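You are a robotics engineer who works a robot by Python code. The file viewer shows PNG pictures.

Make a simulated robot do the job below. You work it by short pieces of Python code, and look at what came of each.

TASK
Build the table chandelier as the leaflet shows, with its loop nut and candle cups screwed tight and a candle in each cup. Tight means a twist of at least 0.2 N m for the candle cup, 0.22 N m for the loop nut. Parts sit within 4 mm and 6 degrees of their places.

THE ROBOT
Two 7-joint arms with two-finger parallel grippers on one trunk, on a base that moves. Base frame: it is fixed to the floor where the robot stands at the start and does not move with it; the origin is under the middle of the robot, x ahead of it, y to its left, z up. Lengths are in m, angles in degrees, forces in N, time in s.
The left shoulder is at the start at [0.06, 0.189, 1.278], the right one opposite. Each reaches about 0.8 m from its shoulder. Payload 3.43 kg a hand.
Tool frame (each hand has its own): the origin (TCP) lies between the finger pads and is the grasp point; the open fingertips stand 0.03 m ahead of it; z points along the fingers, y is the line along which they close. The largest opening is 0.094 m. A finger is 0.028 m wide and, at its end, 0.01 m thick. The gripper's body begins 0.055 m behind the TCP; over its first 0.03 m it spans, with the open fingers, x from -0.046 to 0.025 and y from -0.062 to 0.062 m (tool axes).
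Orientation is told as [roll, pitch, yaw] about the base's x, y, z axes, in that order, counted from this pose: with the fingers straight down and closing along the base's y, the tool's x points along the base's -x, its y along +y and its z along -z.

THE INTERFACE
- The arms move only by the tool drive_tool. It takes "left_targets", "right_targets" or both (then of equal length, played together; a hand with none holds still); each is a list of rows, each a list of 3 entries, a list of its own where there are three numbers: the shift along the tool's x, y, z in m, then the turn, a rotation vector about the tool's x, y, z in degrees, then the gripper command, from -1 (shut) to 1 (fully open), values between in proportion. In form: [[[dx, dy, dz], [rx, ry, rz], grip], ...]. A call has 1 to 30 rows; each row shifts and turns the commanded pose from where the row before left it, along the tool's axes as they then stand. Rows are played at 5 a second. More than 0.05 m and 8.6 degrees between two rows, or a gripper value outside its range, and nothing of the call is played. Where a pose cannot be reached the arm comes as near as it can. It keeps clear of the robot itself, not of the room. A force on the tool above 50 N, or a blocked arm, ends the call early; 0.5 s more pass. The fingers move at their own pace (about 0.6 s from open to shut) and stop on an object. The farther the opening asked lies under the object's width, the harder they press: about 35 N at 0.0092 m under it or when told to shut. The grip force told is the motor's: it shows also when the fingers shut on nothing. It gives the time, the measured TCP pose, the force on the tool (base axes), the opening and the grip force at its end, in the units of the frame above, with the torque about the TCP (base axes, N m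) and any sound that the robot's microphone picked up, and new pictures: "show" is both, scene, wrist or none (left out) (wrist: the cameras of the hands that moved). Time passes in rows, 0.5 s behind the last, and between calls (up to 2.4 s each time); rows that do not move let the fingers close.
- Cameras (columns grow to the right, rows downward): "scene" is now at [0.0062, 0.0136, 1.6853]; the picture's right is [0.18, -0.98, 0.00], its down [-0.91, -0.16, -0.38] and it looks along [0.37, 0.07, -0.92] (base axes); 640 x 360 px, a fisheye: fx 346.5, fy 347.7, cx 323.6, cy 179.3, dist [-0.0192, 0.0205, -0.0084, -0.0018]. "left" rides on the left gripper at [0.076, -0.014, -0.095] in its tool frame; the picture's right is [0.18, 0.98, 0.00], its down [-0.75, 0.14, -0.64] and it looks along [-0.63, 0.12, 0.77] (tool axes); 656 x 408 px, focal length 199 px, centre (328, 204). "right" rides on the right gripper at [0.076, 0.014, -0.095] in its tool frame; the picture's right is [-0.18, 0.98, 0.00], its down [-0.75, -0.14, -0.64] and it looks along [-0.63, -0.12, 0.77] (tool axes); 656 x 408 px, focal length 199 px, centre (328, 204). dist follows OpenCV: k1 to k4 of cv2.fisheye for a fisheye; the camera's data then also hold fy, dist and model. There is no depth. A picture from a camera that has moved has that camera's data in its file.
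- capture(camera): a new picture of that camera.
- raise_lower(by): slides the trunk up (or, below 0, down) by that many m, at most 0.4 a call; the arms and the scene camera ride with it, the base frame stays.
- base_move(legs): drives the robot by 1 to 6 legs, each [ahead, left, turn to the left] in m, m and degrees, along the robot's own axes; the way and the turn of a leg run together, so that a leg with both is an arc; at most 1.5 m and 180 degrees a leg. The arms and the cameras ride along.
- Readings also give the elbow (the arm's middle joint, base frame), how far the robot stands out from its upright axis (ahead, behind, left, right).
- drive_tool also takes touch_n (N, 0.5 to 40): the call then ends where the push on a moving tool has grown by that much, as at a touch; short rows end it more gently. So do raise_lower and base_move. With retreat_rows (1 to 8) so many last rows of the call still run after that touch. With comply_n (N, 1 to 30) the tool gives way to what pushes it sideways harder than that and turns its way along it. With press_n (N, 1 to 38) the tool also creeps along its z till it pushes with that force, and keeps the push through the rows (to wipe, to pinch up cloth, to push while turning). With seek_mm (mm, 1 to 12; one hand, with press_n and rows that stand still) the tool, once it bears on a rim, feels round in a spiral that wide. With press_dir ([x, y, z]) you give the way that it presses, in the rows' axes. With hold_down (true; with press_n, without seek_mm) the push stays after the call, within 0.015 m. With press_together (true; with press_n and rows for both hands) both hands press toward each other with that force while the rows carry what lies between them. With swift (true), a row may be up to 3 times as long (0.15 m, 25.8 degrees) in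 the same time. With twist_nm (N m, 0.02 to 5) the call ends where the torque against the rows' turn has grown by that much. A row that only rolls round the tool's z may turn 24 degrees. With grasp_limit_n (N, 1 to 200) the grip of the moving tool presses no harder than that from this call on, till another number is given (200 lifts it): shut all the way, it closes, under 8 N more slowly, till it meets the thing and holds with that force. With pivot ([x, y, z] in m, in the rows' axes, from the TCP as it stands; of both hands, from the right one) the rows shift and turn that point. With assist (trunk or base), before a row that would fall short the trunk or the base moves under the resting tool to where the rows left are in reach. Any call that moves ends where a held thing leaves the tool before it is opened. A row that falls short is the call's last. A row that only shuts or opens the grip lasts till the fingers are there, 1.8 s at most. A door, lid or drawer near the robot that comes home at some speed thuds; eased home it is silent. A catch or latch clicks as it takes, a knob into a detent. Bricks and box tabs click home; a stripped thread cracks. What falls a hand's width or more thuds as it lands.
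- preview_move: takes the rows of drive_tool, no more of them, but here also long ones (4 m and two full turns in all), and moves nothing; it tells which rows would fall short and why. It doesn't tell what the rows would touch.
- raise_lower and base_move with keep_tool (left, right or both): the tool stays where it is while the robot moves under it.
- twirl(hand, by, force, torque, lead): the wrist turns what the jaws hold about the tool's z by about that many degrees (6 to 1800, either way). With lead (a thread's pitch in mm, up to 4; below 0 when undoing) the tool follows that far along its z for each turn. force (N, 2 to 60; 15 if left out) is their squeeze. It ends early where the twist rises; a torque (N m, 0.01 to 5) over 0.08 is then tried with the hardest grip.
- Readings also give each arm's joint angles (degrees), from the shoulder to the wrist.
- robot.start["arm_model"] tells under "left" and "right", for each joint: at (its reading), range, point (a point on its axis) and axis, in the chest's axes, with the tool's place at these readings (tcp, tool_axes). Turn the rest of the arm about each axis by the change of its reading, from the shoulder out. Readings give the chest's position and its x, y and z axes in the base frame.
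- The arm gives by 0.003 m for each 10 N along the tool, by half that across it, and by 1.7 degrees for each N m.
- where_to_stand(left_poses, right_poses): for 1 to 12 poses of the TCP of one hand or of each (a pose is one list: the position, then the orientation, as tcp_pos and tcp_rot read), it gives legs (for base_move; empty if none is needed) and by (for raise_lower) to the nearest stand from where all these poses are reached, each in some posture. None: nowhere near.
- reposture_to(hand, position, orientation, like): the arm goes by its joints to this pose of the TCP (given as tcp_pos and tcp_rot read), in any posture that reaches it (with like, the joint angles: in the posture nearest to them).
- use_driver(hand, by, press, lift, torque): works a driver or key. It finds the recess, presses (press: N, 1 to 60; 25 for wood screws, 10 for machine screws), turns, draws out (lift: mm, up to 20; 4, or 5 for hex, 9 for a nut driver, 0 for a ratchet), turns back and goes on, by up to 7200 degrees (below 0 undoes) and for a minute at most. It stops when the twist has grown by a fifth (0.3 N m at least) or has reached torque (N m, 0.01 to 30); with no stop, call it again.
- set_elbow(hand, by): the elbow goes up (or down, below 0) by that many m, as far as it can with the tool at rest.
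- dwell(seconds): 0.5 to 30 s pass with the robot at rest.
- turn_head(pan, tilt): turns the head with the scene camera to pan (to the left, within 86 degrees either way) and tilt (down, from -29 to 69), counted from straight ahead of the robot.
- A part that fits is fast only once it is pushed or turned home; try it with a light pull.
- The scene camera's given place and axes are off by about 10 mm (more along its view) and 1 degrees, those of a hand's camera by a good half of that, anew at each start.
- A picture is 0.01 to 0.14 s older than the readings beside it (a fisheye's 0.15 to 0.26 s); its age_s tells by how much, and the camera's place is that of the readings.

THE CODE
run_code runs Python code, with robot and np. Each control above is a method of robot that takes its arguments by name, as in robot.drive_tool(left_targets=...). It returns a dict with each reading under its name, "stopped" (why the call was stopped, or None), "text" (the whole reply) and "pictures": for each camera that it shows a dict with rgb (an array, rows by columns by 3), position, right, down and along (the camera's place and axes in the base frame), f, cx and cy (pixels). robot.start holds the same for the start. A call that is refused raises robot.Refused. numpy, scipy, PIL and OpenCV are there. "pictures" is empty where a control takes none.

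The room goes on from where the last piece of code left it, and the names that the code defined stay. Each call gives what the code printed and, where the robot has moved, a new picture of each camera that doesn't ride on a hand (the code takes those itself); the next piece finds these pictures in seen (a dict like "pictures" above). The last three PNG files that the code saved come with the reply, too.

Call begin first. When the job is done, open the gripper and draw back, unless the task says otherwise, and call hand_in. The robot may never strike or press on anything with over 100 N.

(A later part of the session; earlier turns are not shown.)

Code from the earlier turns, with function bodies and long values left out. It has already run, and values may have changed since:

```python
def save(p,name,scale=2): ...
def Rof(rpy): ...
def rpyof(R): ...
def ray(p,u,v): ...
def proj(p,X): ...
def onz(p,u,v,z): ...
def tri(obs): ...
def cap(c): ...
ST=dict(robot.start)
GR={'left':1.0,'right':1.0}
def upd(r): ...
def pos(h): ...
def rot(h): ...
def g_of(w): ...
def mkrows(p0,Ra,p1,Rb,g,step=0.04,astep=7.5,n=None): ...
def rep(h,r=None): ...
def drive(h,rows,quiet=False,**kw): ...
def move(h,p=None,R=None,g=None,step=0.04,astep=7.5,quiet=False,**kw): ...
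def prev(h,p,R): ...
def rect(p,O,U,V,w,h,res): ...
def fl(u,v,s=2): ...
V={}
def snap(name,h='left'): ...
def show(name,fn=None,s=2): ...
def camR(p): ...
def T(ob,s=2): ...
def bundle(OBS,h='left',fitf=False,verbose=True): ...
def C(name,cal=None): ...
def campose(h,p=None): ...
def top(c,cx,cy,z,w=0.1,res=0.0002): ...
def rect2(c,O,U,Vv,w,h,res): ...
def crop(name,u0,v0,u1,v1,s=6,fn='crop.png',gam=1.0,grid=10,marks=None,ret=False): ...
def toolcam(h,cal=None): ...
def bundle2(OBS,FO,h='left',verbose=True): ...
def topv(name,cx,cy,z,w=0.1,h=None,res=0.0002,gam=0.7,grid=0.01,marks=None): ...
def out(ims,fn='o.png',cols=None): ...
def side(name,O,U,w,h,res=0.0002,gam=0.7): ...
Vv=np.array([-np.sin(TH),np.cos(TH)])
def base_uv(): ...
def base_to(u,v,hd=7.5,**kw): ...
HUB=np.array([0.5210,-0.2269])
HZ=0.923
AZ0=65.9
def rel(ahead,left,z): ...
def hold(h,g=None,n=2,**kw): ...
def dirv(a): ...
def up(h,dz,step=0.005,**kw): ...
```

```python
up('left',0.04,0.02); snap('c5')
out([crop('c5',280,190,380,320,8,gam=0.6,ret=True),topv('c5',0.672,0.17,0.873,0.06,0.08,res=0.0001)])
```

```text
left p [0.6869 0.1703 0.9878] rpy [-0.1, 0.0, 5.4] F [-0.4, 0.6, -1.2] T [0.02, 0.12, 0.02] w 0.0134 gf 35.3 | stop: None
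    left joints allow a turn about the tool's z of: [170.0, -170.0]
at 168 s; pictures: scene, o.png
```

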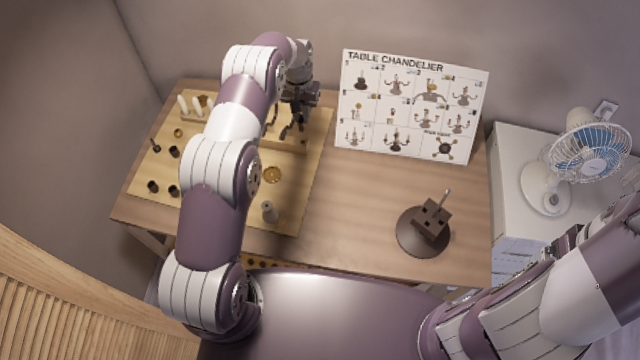

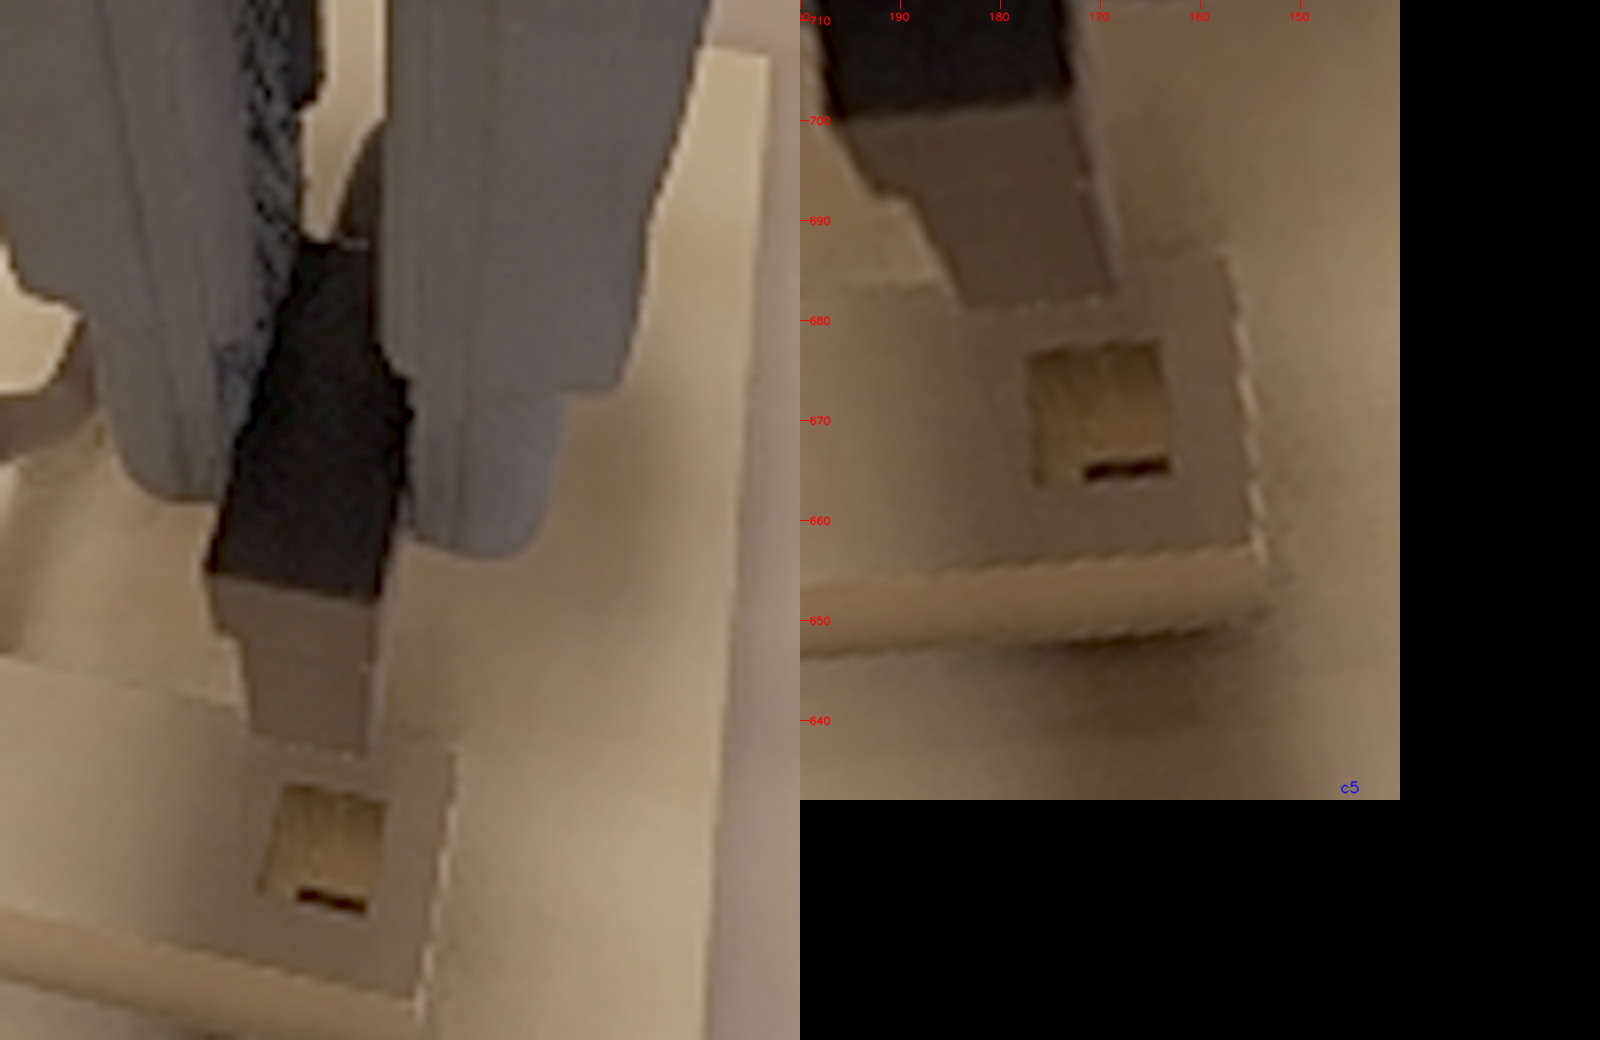

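```python
tc=toolcam('left')
def onplane(c,u,v,ax,val):
    o,d=ray(c,u,v); return o+d*(val-o[ax])/d[ax]
for z in (0.020,0.021,0.022):
    print(z,[onplane(tc,280+u/8,190+v/8,2,z) for u,v in [(207,570),(380,598),(300,238),(365,247)]])
for x in (0.021,0.022,0.023):
    print(x,[onplane(tc,280+u/8,190+v/8,0,x) for u,v in [(254,742),(366,757),(216,632),(371,664)]])
print(np.mean([V[k]['tcp'] for k in ('c2','c3')],0))
```

```text
0.02 [array([0.0236, 0.0066, 0.02  ]), array([ 0.0232, -0.0065,  0.02  ]), array([-0.0075,  0.0068,  0.02  ]), array([-0.0077,  0.001 ,  0.02  ])]
0.021 [array([0.0232, 0.0068, 0.021 ]), array([ 0.0228, -0.0064,  0.021 ]), array([-0.0082,  0.007 ,  0.021 ]), array([-0.0084,  0.0012,  0.021 ])]
0.022 [array([0.0228, 0.007 , 0.022 ]), array([ 0.0224, -0.0064,  0.022 ]), array([-0.0089,  0.0072,  0.022 ]), array([-0.0091,  0.0013,  0.022 ])]
0.021 [array([0.021 , 0.0063, 0.0652]), array([ 0.021 , -0.0049,  0.0628]), array([0.021 , 0.0081, 0.0389]), array([ 0.021 , -0.0054,  0.0391])]
0.022 [array([0.022 , 0.0058, 0.062 ]), array([ 0.022 , -0.0051,  0.0597]), array([0.022 , 0.0076, 0.0362]), array([ 0.022 , -0.0056,  0.0364])]
0.023 [array([0.023 , 0.0054, 0.0589]), array([ 0.023 , -0.0053,  0.0566]), array([0.023 , 0.0071, 0.0336]), array([ 0.023 , -0.0058,  0.0338])]
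[0.6868 0.1714 0.9064]
at 168 s; pictures: none, as the robot has not moved
```

```python
def trunk_to(z):
    d=z-ST['chest position'][2]; lo,hi=ST['trunk travel left (down, up)']; d=float(np.clip(d,lo+0.002,hi-0.002))
    if abs(d)>0.004: upd(robot.raise_lower(by=d))
move('left',[0.55,0.16,1.08],[0,0,5])
trunk_to(1.32)
base_to(0.10,-0.23)
a=AZ0; 
move('left',np.r_[HUB+0.10*dirv(a),1.12],[0,0,a])
move('left',np.r_[HUB+0.042*dirv(a),1.04],[0,0,a],step=0.02)
move('left',np.r_[HUB+0.042*dirv(a),1.0],[0,0,a],step=0.01,touch_n=4); snap('d1')
def sq(c,s,a,z): return np.array([np.r_[c+s/2*np.sqrt(2)*dirv(a+45+90*k),z] for k in range(5)])
def tq(name,pts): p=V[name]; c=C(name); tcx=toolcam(p['hand']); Rt=np.stack([c['right'],c['down'],c['along']],1)@np.stack([tcx['right'],tcx['down'],tcx['along']],1).T; return (np.atleast_2d(pts)-tcx['position'])@Rt.T+c['position']
def tpose(name): o=tq(name,np.zeros(3))[0]; return o,(tq(name,np.eye(3))-o).T
out([crop('d1',270,190,390,330,7,gam=0.6,ret=True,marks=[sq(HUB+0.026*dirv(a+90*k),0.013,a,HZ) for k in range(4)]+[tq('d1',sq(np.array([0.016,0]),0.012,0,0.0615))]),crop('d1',270,190,390,330,7,gam=0.6,ret=True)])
```

```text
left p [0.5488 0.1596 1.0823] rpy [0.4, 0.0, 4.9] F [0.0, 0.2, -1.6] T [-0.01, 0.08, -0.01] w 0.0134 gf 34.7 | stop: None
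    left joints allow a turn about the tool's z of: [170.0, -170.0]
base [ 0.0987 -0.223   7.5   ] None chest z 1.3174
left p [ 0.5613 -0.1375  1.118 ] rpy [-0.2, 0.0, 65.9] F [0.0, 1.4, -2.4] T [-0.09, 0.02, -0.03] w 0.0134 gf 34.6 | stop: None
    left joints allow a turn about the tool's z of: [250.0, -90.0]
left p [ 0.5383 -0.1866  1.041 ] rpy [-0.1, 0.0, 65.9] F [-0.6, 0.0, -2.3] T [-0.1, 0.02, 0.01] w 0.0134 gf 34.8 | stop: None
    left joints allow a turn about the tool's z of: [260.0, -80.0]
left p [ 0.5372 -0.1886  0.9987] rpy [0.3, -0.1, 65.8] F [0.7, 1.1, -1.5] T [-0.06, 0.04, 0.0] w 0.0134 gf 35.0 | stop: None
    left joints allow a turn about the tool's z of: [260.0, -80.0]
at 180 s; pictures: scene, o.png
```

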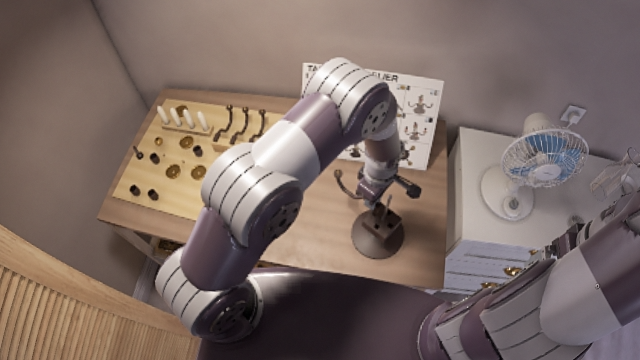

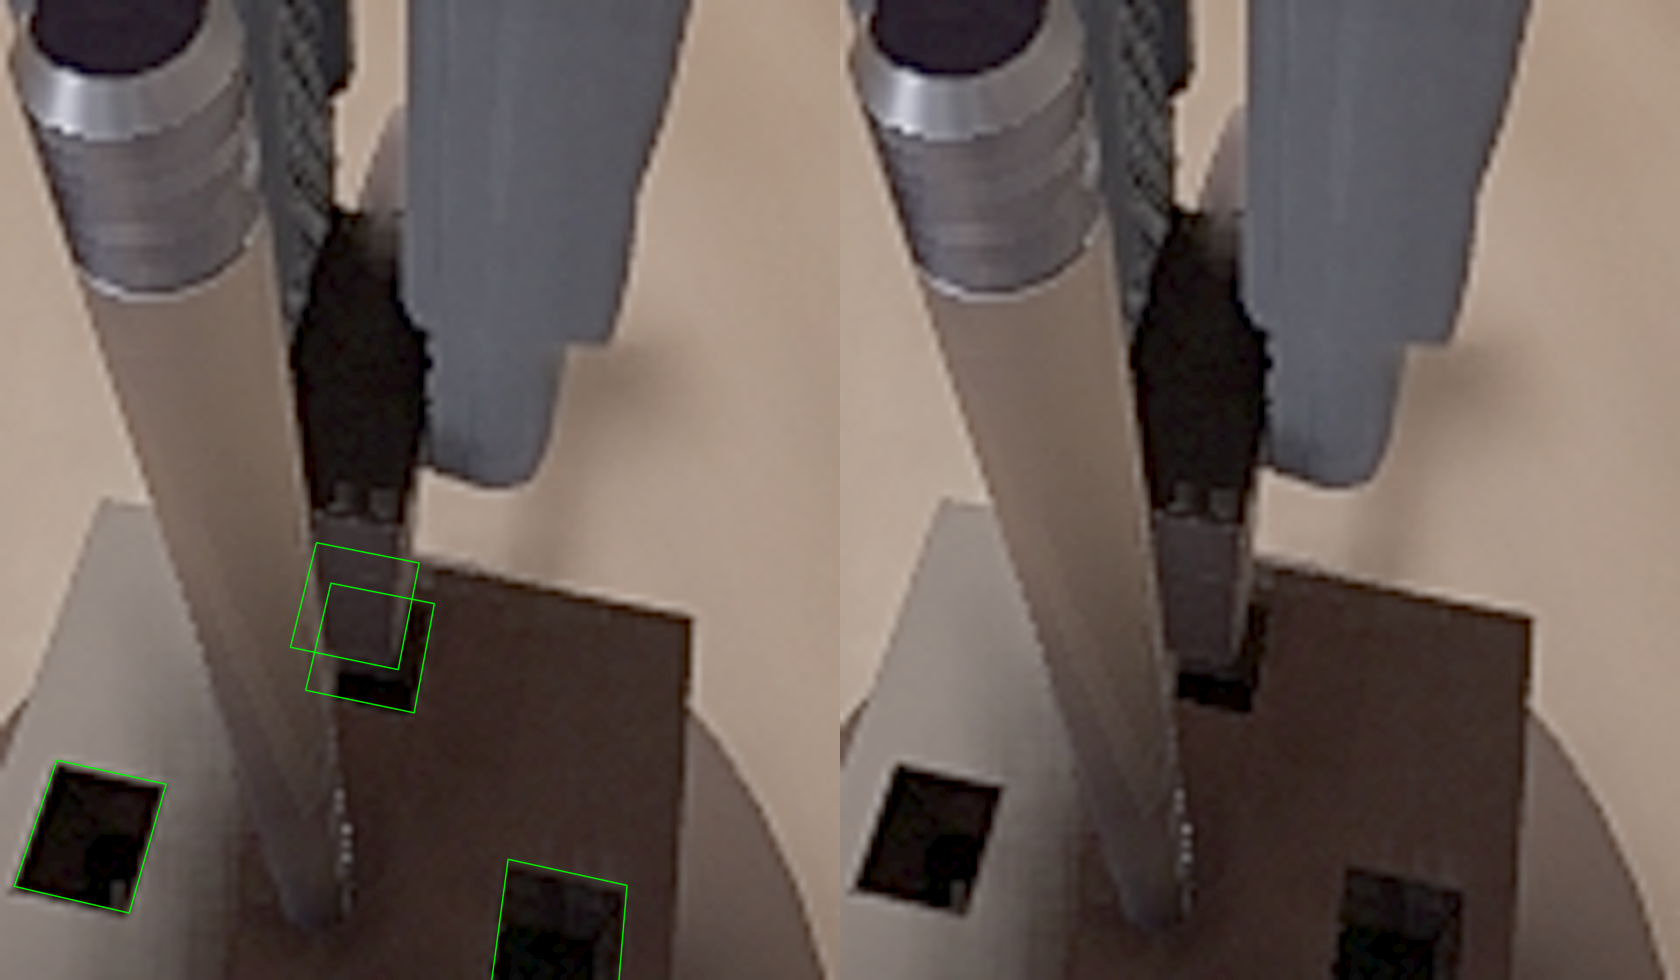

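```python
o,R=tpose('d1'); s=np.r_[HUB+0.026*dirv(a),HZ]; st=R.T@(s-o); print(o,st)
def tstep(h,d,rv=(0,0,0),n=1,g=None,**kw):
    g=GR[h] if g is None else g
    return drive(h,[[[float(x)/n for x in d],[float(x)/n for x in rv],g]]*n,**kw)
tstep('left',[st[0]-0.016+0.0003,st[1],0.008],n=2)
snap('d2')
r=tstep('left',[0,0,0.014],n=7,touch_n=3)
snap('d3')
out([crop(n,270,190,390,330,7,gam=0.6,ret=True) for n in ('d2','d3')])
```

```text
[ 0.5369 -0.1891  0.9998] [ 0.0151 -0.0013  0.0768]
left p [ 0.5391 -0.1893  0.9921] rpy [0.3, -0.1, 65.8] F [0.7, 0.4, -2.7] T [-0.1, 0.07, 0.01] w 0.0134 gf 35.4 | stop: None
    left joints allow a turn about the tool's z of: [260.0, -80.0]
left p [ 0.54   -0.1891  0.9811] rpy [0.3, -0.1, 65.8] F [0.8, 0.3, -2.0] T [-0.11, 0.03, 0.01] w 0.0134 gf 35.3 | stop: stopped in row 7 (left hand): the force on the tool changed by as much as was asked; the commanded pose now lies on the row's line, as far along as the tool got
    left joints allow a turn about the tool's z of: [260.0, -80.0] / stopped in row 7 (left hand): the force on the tool changed by as much as was asked; the commanded pose now lies on the row's line, as far along as the tool got
at 183 s; pictures: scene, o.png
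```

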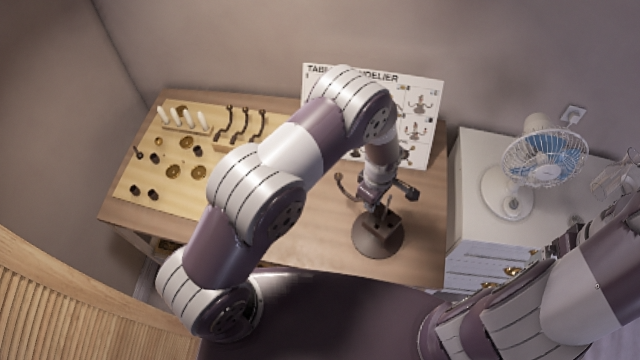

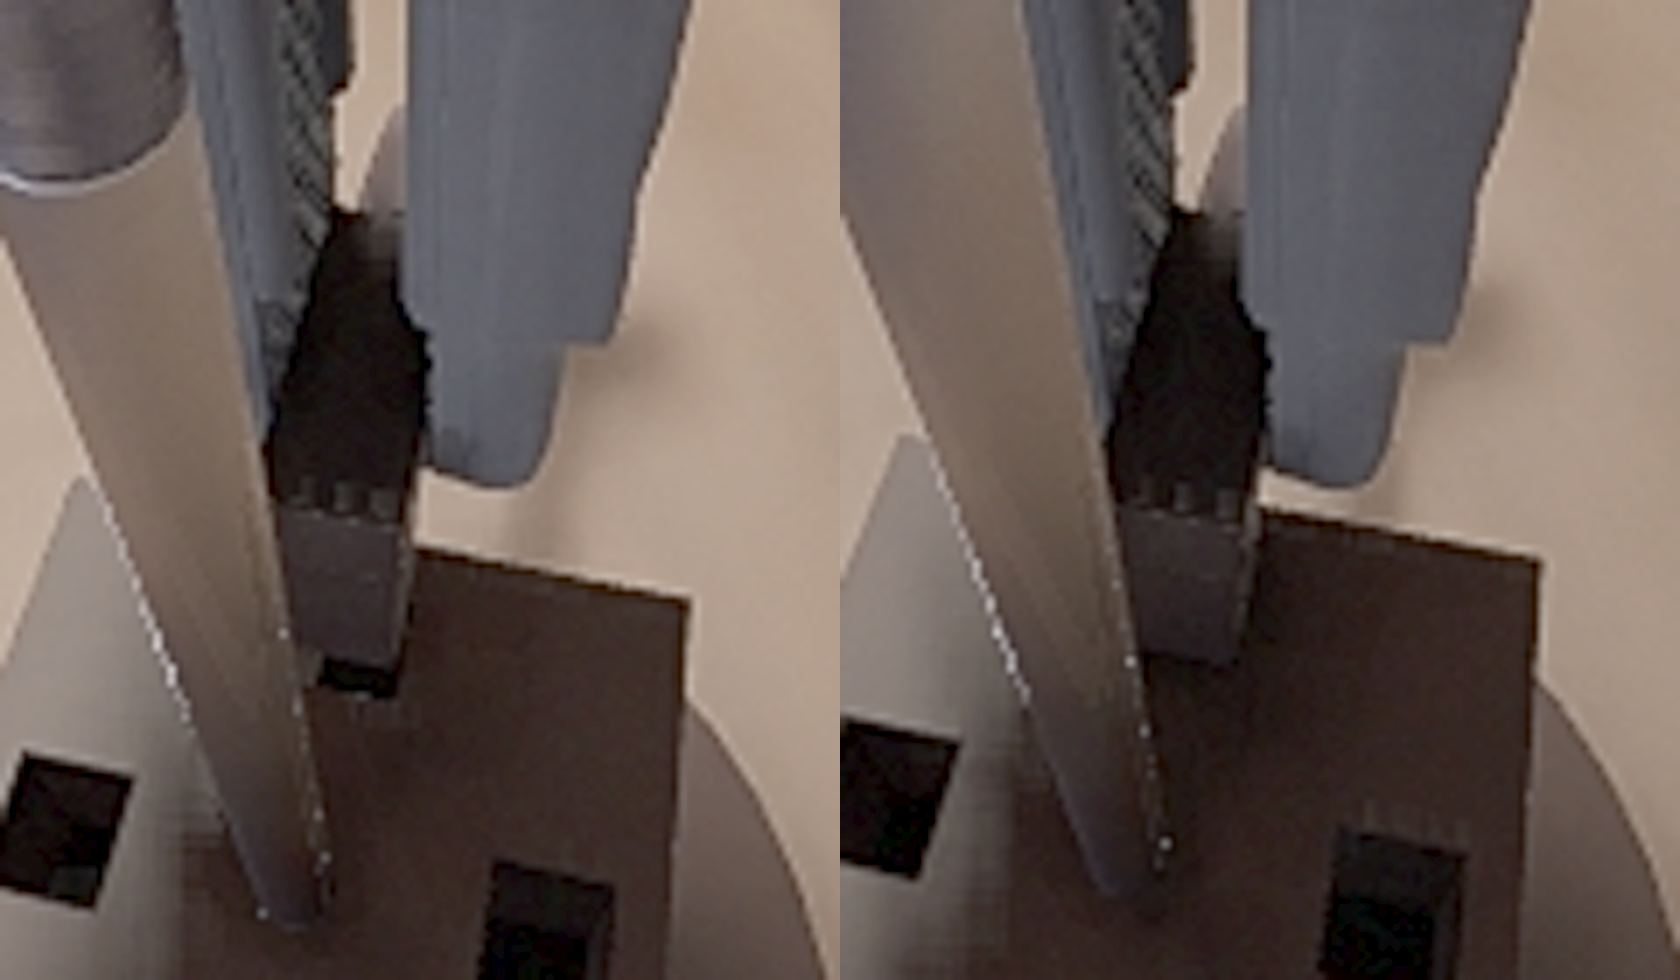

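```python
tstep('left',[0,0.0013,-0.001])
r=hold('left',n=3,press_n=10,seek_mm=4)
snap('d4')
out([crop(n,230,160,430,330,5,gam=0.6,ret=True) for n in ('d4',)])
```

```text
left p [ 0.5397 -0.1887  0.9833] rpy [0.2, -0.1, 66.0] F [0.0, -0.1, -1.7] T [-0.07, 0.01, -0.03] w 0.0134 gf 35.1 | stop: None
    left joints allow a turn about the tool's z of: [260.0, -80.0]
left p [ 0.5374 -0.1891  0.9562] rpy [-0.1, -1.0, 66.0] F [-0.6, -0.6, -0.5] T [-0.11, 0.07, -0.02] w 0.0134 gf 34.6 | stop: stopped in row 3 (left hand): it sank and bears again, or is held from two sides; the commanded pose is now the measured one
    left joints allow a turn about the tool's z of: [260.0, -70.0] / the left tool went since the first touch: [-0.0003, -0.0007, -0.0077] / stopped in row 3 (left hand): it sank and bears again, or is held from two sides; the commanded pose is now the measured one
at 190 s; pictures: scene, o.png
```

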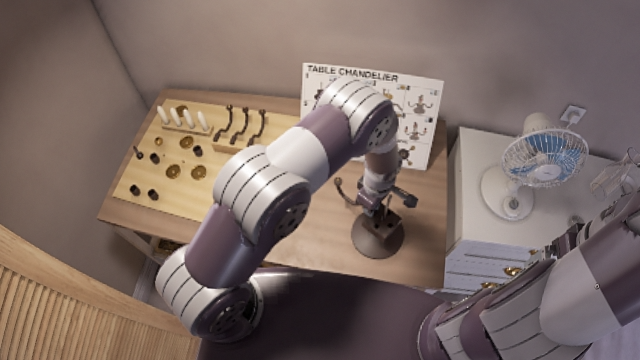

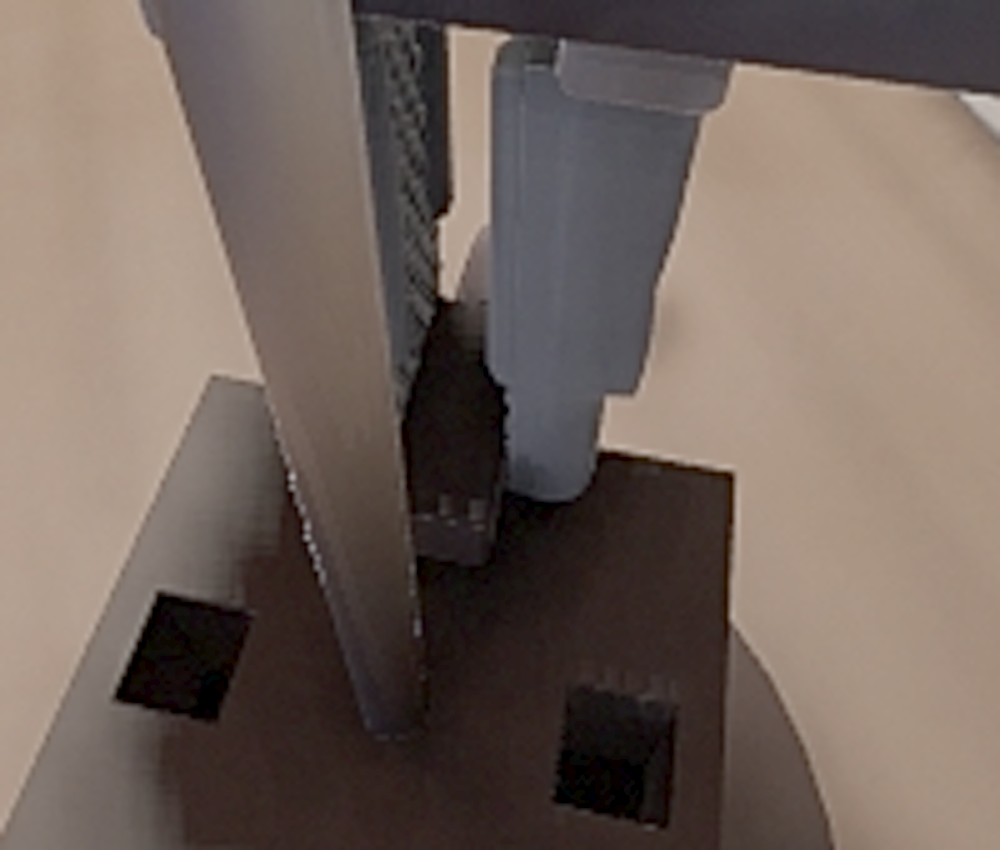

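```python
hold('left',g_of(0.03),3)
up('left',0.03,0.01,touch_n=6)
up('left',0.06,0.02)
move('left',np.r_[HUB+0.07*dirv(a),1.11],[0,0,a],g=1); snap('d5'); show('d5')
out([topv('d5',0.54,-0.2,0.935,0.12,res=0.0002,marks=[sq(HUB+0.026*dirv(a+90*k),0.013,a,HZ) for k in range(1)]),topv('d5',0.52,-0.227,0.923,0.12,res=0.0002,marks=[sq(HUB+0.026*dirv(a+90*k),0.013,a,HZ) for k in range(4)])])
```

```text
left p [ 0.5375 -0.1892  0.9565] rpy [0.0, -1.0, 66.0] F [-0.7, -0.2, 0.2] T [-0.01, -0.02, 0.0] w 0.0307 gf 0.1 | stop: None
    left joints allow a turn about the tool's z of: [260.0, -70.0]
left p [ 0.5388 -0.1892  0.9852] rpy [0.0, -1.0, 66.0] F [0.7, 0.1, 1.1] T [0.0, 0.0, 0.01] w 0.0307 gf 0.1 | stop: None
    left joints allow a turn about the tool's z of: [260.0, -70.0]
left p [ 0.5374 -0.1891  1.0443] rpy [-0.1, -1.0, 66.0] F [0.2, 0.0, 0.1] T [-0.02, -0.02, -0.01] w 0.0307 gf 0.0 | stop: None
    left joints allow a turn about the tool's z of: [260.0, -70.0]
left p [ 0.5492 -0.163   1.1113] rpy [-0.5, -0.1, 65.9] F [0.3, -0.4, 0.4] T [-0.01, 0.0, -0.02] w 0.0939 gf 0.2 | stop: None
    left joints allow a turn about the tool's z of: [260.0, -80.0]
at 196 s; pictures: scene, d5.png, o.png
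```

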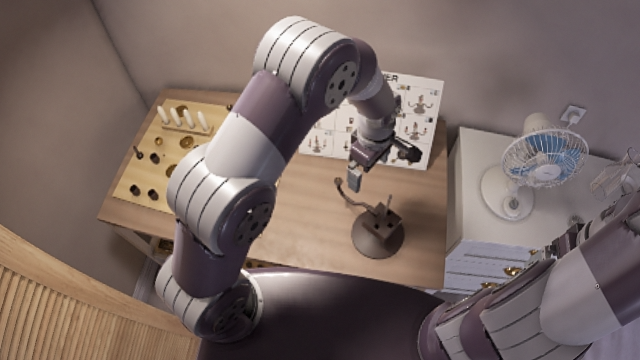

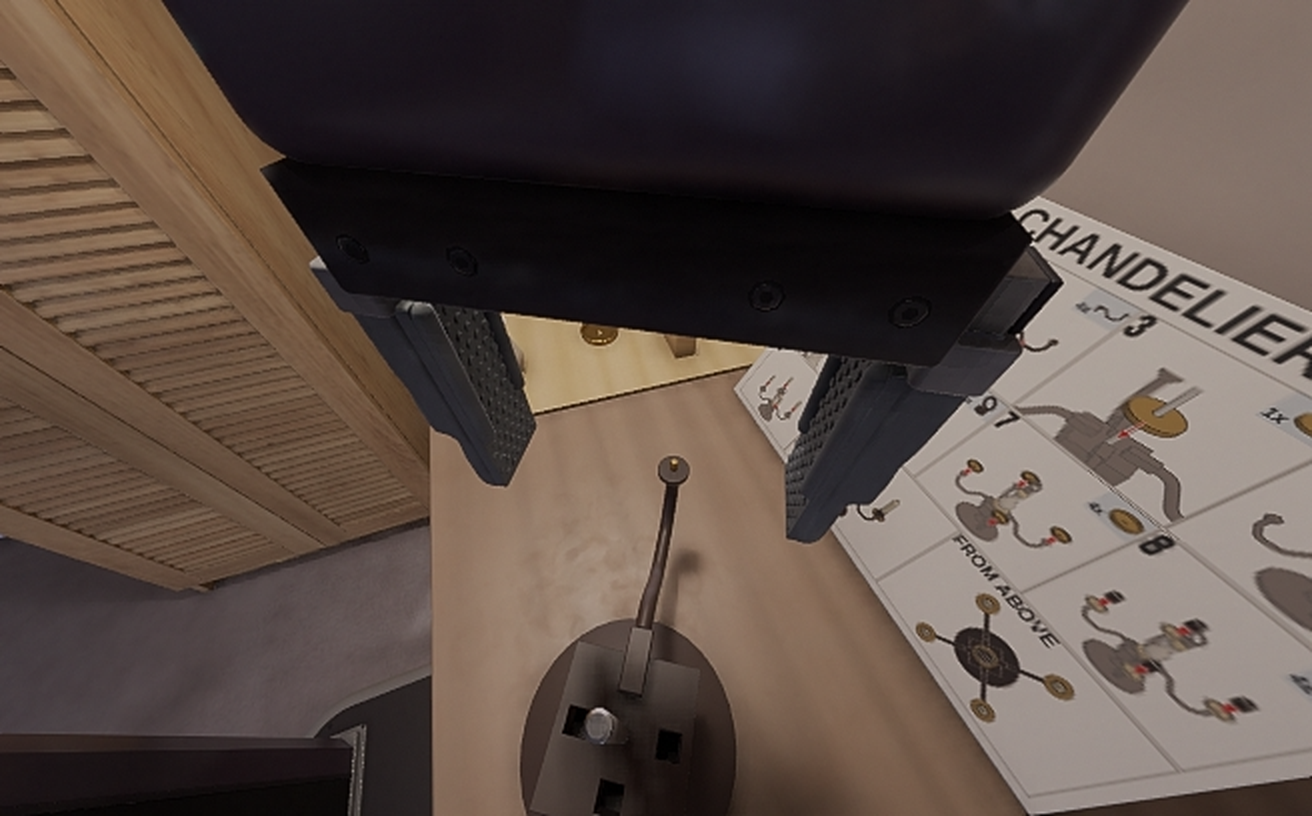

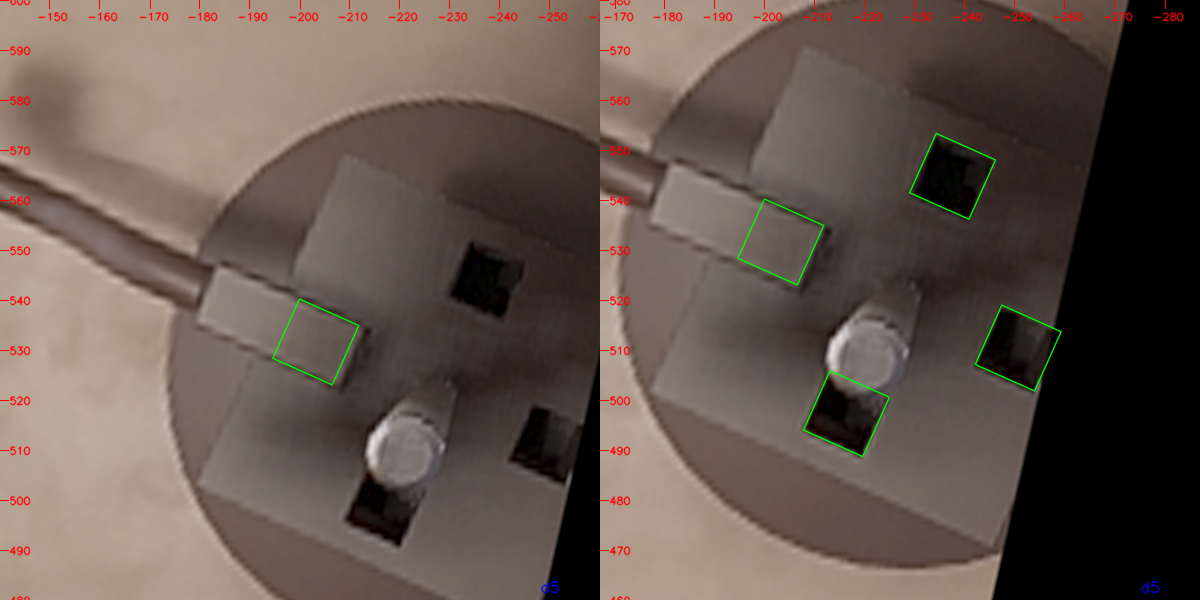

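```python
BLK=[np.array([0.679,0.1709])+0.062*k*dirv(94.7) for k in range(4)]
def rectm(c,l,w,a,z):
    u,v=dirv(a),dirv(a+90); return np.array([np.r_[c+u*l/2*i+v*w/2*j,z] for i,j in [(1,1),(1,-1),(-1,-1),(-1,1),(1,1)]])
def arm_hover(k):
    v=BLK[k]@Vv
    move('left',rel(0.42,0.21,1.15),[0,0,5],g=g_of(0.034))
    base_to(0.10,v-0.189-0.03)
    trunk_to(1.245)
    g=BLK[k]+0.0073*dirv(5)
    move('left',np.r_[g-[0.03,0],1.0],[0,0,5],quiet=True)
    move('left',np.r_[g,0.95],[0,0,5],quiet=True)
    move('left',np.r_[g,0.925],[0,0,5],step=0.015); snap('e%d'%k)
    out([topv('e%d'%k,BLK[k][0],BLK[k][1],0.885,0.06,res=0.0001,marks=[rectm(BLK[k],0.032,0.014,5,0.885)]),crop('e%d'%k,250,160,410,300,4,gam=0.6,ret=True)])
arm_hover(1)
```

```text
left p [0.5155 0.0565 1.1502] rpy [0.0, 0.4, 4.8] F [-0.1, -0.4, 0.7] T [0.01, 0.01, -0.01] w 0.0336 gf 0.0 | stop: None
    left joints allow a turn about the tool's z of: [160.0, -170.0]
base [ 0.0991 -0.0761  7.5   ] None chest z 1.3173
left p [0.6809 0.2325 0.9257] rpy [0.3, 0.0, 5.0] F [-0.2, 0.2, -0.7] T [0.03, -0.03, 0.0] w 0.0336 gf 0.1 | stop: None
    left joints allow a turn about the tool's z of: [160.0, -170.0]
at 205 s; pictures: scene, o.png
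```

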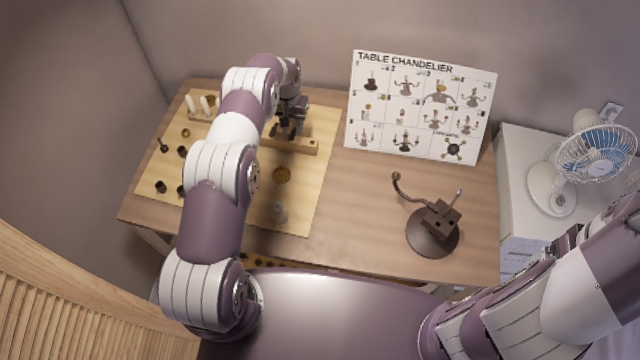

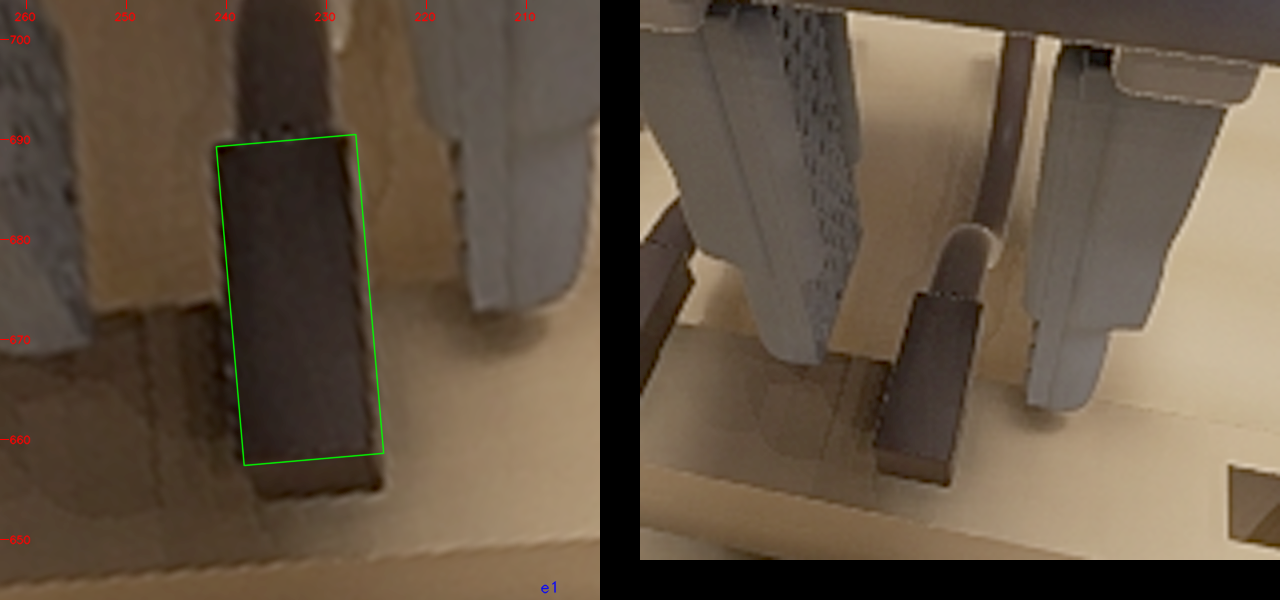

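```python
def arm_pick(k,off=(0,0)):
    g=BLK[k]+0.0073*dirv(5)+off
    r=move('left',np.r_[g,0.9065],[0,0,5],step=0.005,touch_n=4)
    if r['stopped']: return
    hold('left',-1,4); snap('gr%d'%k)
    r=up('left',0.04,0.004,touch_n=8)
    if r['stopped']: return
    up('left',0.04,0.02); snap('held%d'%k)
    n='held%d'%k
    out([crop(n,280,190,380,310,7,gam=0.6,ret=True,marks=[tq(n,sq(np.array([0.016,0]),0.012,0,0.0615)),tq(n,rectm(np.array([0.007,0]),0.032,0.014,0,0.0215))]),crop('c5',280,190,380,310,7,gam=0.6,ret=True,marks=[tq('c5',sq(np.array([0.016,0]),0.012,0,0.0615)),tq('c5',rectm(np.array([0.007,0]),0.032,0.014,0,0.0215))])])
arm_pick(1,np.array([0,0.0003]))
```

```text
left p [0.6828 0.2356 0.9056] rpy [-0.2, -0.2, 5.0] F [-0.4, 0.0, 0.3] T [-0.01, -0.02, -0.01] w 0.0336 gf 0.1 | stop: None
    left joints allow a turn about the tool's z of: [160.0, -170.0]
left p [0.6821 0.2349 0.906 ] rpy [-0.2, -0.1, 5.0] F [-0.2, -0.2, 0.7] T [-0.06, 0.02, -0.02] w 0.0135 gf 34.7 | stop: None
    left joints allow a turn about the tool's z of: [160.0, -170.0]
left p [0.6811 0.2345 0.9468] rpy [-0.2, 0.2, 5.0] F [0.1, -0.4, -1.9] T [-0.03, 0.12, 0.01] w 0.0135 gf 34.9 | stop: None
    left joints allow a turn about the tool's z of: [160.0, -170.0]
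left p [0.6805 0.2347 0.9875] rpy [-0.2, 0.2, 5.0] F [-0.3, 0.4, -2.4] T [-0.02, 0.06, 0.01] w 0.0135 gf 35.1 | stop: None
    left joints allow a turn about the tool's z of: [160.0, -170.0]
at 211 s; pictures: scene, o.png
```

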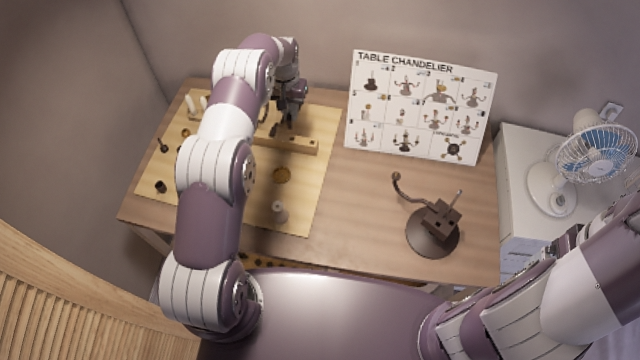

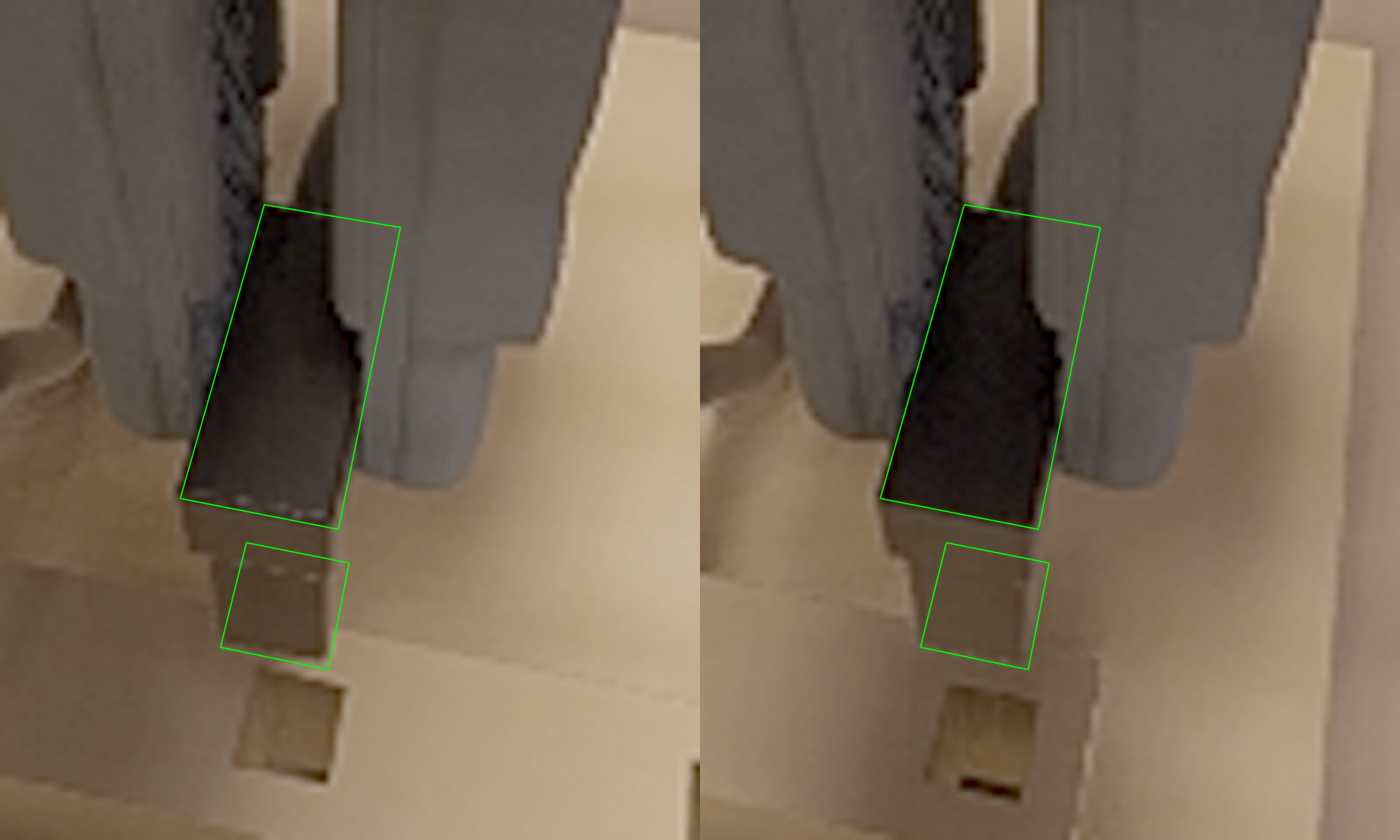

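```python
def arm_carry(a,tx,bv=-0.23,via=None):
    move('left',rel(0.44,0.21,1.09),[0,0,5],quiet=True)
    trunk_to(1.33)
    base_to(0.10,bv)
    for p,yaw in (via or []): move('left',p,[0,0,yaw])
    move('left',np.r_[HUB+0.075*dirv(a),1.16],[0,0,a])
    move('left',np.r_[HUB+(0.026+tx+0.01)*dirv(a),1.06],[0,0,a],step=0.025,quiet=True)
    move('left',np.r_[HUB+(0.026+tx)*dirv(a),1.02],[0,0,a],step=0.02,quiet=True)
    move('left',np.r_[HUB+(0.026+tx)*dirv(a),0.993],[0,0,a],step=0.01,touch_n=4); arm_look(a,tx)
def arm_look(a,tx,n='d1'):
    snap(n); o,R=tpose(n); s=np.r_[HUB+0.026*dirv(a),HZ]; print('socket in tool',R.T@(s-o),'tx',tx)
    out([crop(n,270,190,390,330,7,gam=0.6,ret=True,marks=[sq(HUB+0.026*dirv(a+90*k),0.013,a,HZ) for k in range(4)]+[tq(n,sq(np.array([tx,0]),0.012,0,0.0605))]),crop(n,270,190,390,330,7,gam=0.6,ret=True)])
a=AZ0-90; tx=0.0153
arm_carry(a,tx)
```

```text
base [ 0.1031 -0.2252  7.6   ] None chest z 1.3255
left p [ 0.5888 -0.2566  1.1596] rpy [0.0, -0.1, -24.0] F [0.1, -0.5, -1.8] T [0.05, 0.09, -0.01] w 0.0135 gf 35.1 | stop: None
    left joints allow a turn about the tool's z of: [170.0, -160.0]
left p [ 0.5581 -0.2438  0.9934] rpy [-0.2, 0.1, -24.2] F [0.2, 0.1, -2.2] T [0.02, 0.11, 0.01] w 0.0135 gf 35.0 | stop: None
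    left joints allow a turn about the tool's z of: [170.0, -160.0]
socket in tool [0.014  0.0019 0.0701] tx 0.0153
at 224 s; pictures: scene, o.png
```

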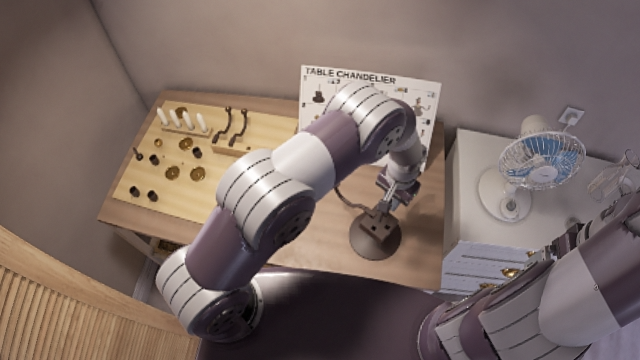

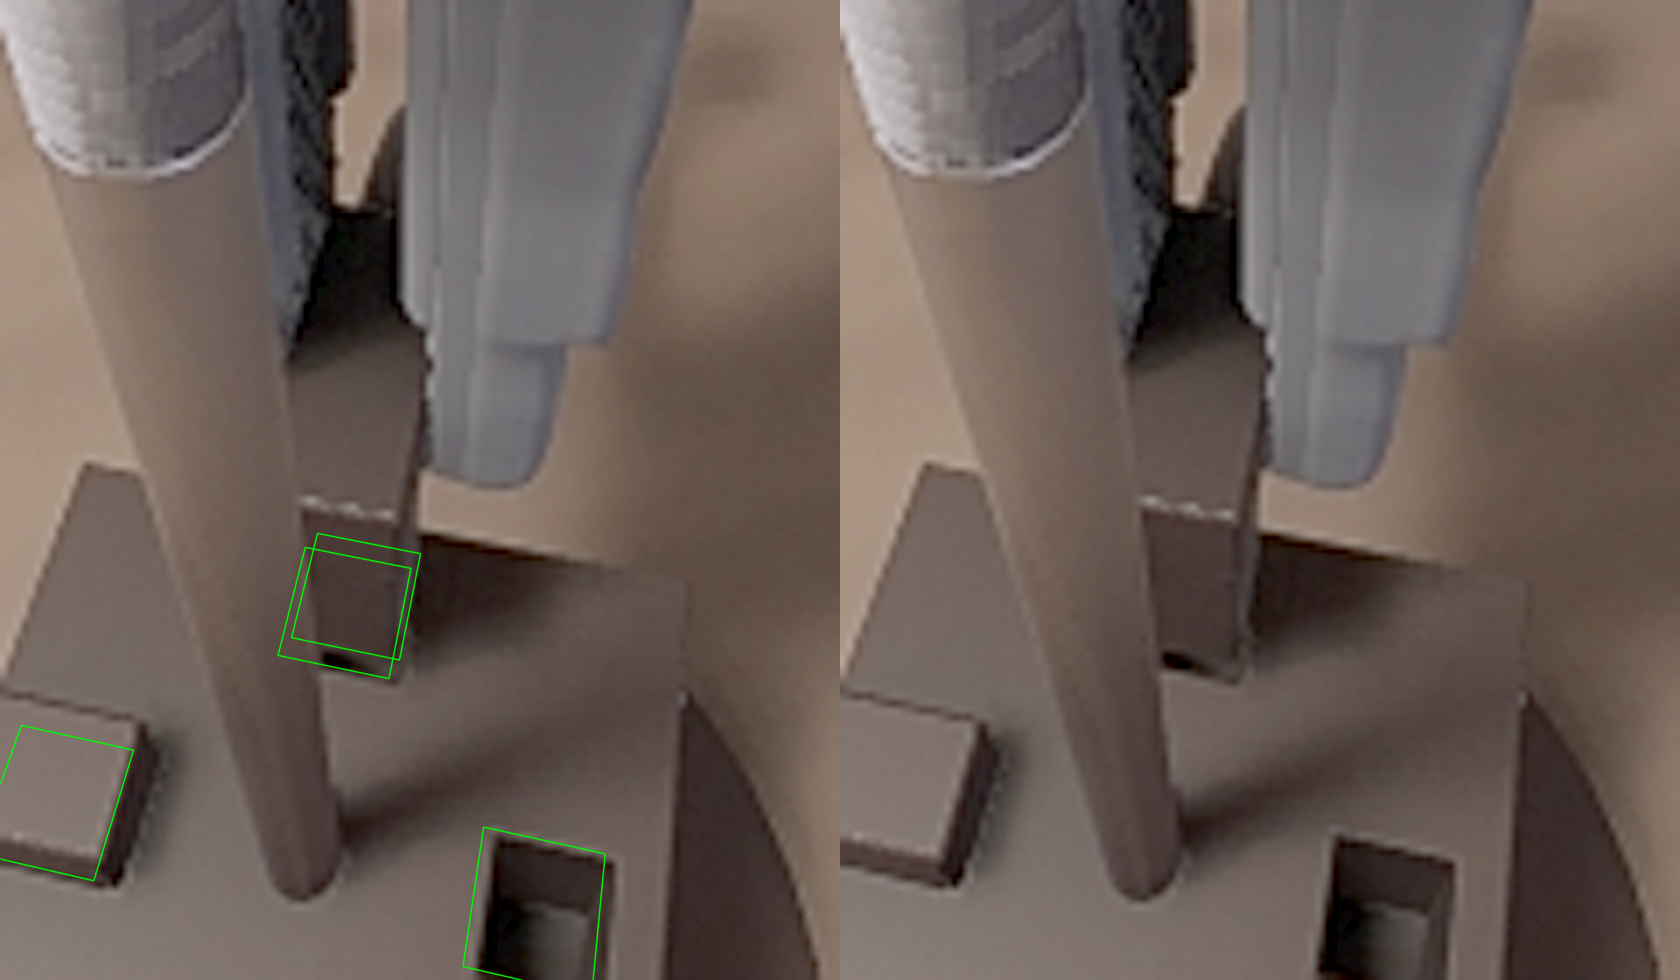

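```python
def arm_insert(d=(0,0)):
    tstep('left',[d[0],d[1],0.004])
    r=tstep('left',[0,0,0.008],n=4,touch_n=3)
    r=hold('left',n=3,press_n=10,seek_mm=4); snap('d4')
    out([crop('d4',230,160,430,330,5,gam=0.6,ret=True)])
arm_insert((-0.0006,0.0006))
```

```text
left p [ 0.5592 -0.244   0.9894] rpy [-0.2, 0.1, -24.2] F [1.0, 0.1, -1.8] T [0.06, 0.06, -0.01] w 0.0135 gf 34.6 | stop: None
    left joints allow a turn about the tool's z of: [170.0, -160.0]
left p [ 0.5601 -0.2444  0.9834] rpy [-0.2, 0.0, -24.2] F [0.9, -0.4, -0.7] T [0.06, 0.05, 0.02] w 0.0135 gf 34.8 | stop: None
    left joints allow a turn about the tool's z of: [170.0, -160.0]
left p [ 0.5585 -0.2433  0.9555] rpy [-0.6, -1.1, -24.1] F [-1.4, -1.0, -0.1] T [0.01, 0.08, 0.01] w 0.0135 gf 35.1 | stop: stopped in row 3 (left hand): it sank and bears again, or is held from two sides; the commanded pose is now the measured one
    left joints allow a turn about the tool's z of: [170.0, -160.0] / the left tool went since the first touch: [-0.0008, 0.0001, -0.0091] / stopped in row 3 (left hand): it sank and bears again, or is held from two sides; the commanded pose is now the measured one
at 235 s; pictures: scene, o.png
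```

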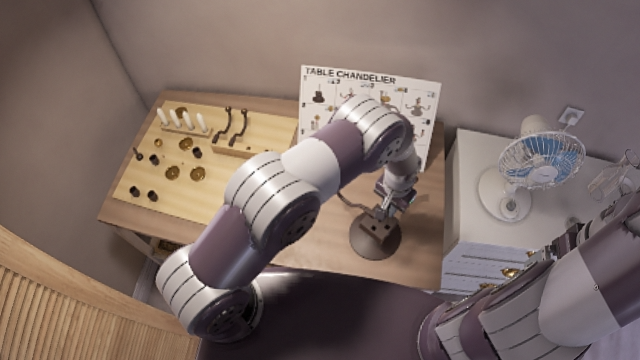

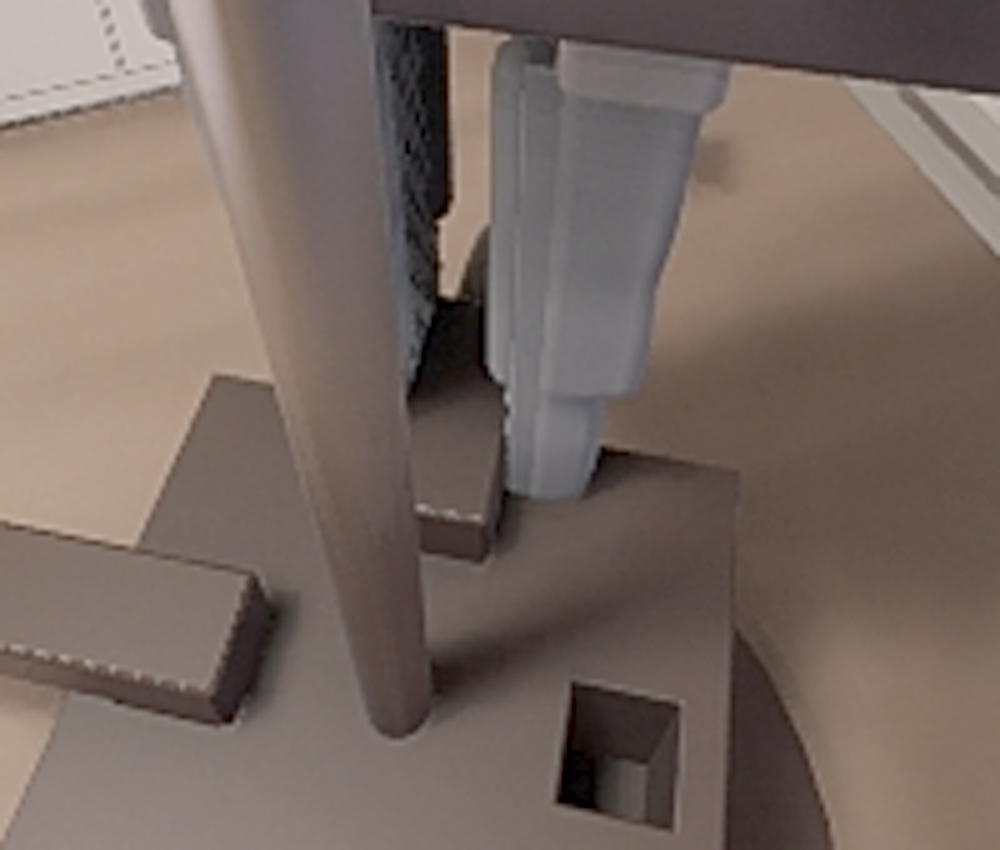

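```python
def arm_release():
    hold('left',g_of(0.03),3)
    up('left',0.03,0.01,touch_n=6,quiet=True)
    up('left',0.16,0.03)
arm_release()
arm_hover(2)
```

```text
left p [ 0.5584 -0.2434  0.9557] rpy [-0.6, -1.0, -24.1] F [-0.9, -0.6, 0.9] T [-0.02, 0.0, 0.01] w 0.0303 gf 0.0 | stop: None
    left joints allow a turn about the tool's z of: [170.0, -160.0]
left p [ 0.5586 -0.244   1.1454] rpy [-0.6, -1.1, -24.1] F [-0.1, 0.0, -0.1] T [-0.01, -0.01, -0.01] w 0.0303 gf 0.0 | stop: None
    left joints allow a turn about the tool's z of: [170.0, -160.0]
left p [0.5211 0.0522 1.1521] rpy [0.4, 0.1, 4.7] F [-0.9, -0.1, 0.9] T [-0.02, 0.01, 0.0] w 0.0346 gf 0.0 | stop: None
    left joints allow a turn about the tool's z of: [160.0, -170.0]
base [ 0.0995 -0.02    7.4   ] None chest z 1.3265
left p [0.6762 0.2933 0.9251] rpy [0.1, -0.2, 5.3] F [0.9, 0.6, 0.3] T [-0.02, 0.01, 0.02] w 0.0346 gf 0.1 | stop: None
    left joints allow a turn about the tool's z of: [160.0, -170.0]
at 249 s; pictures: scene, o.png
```

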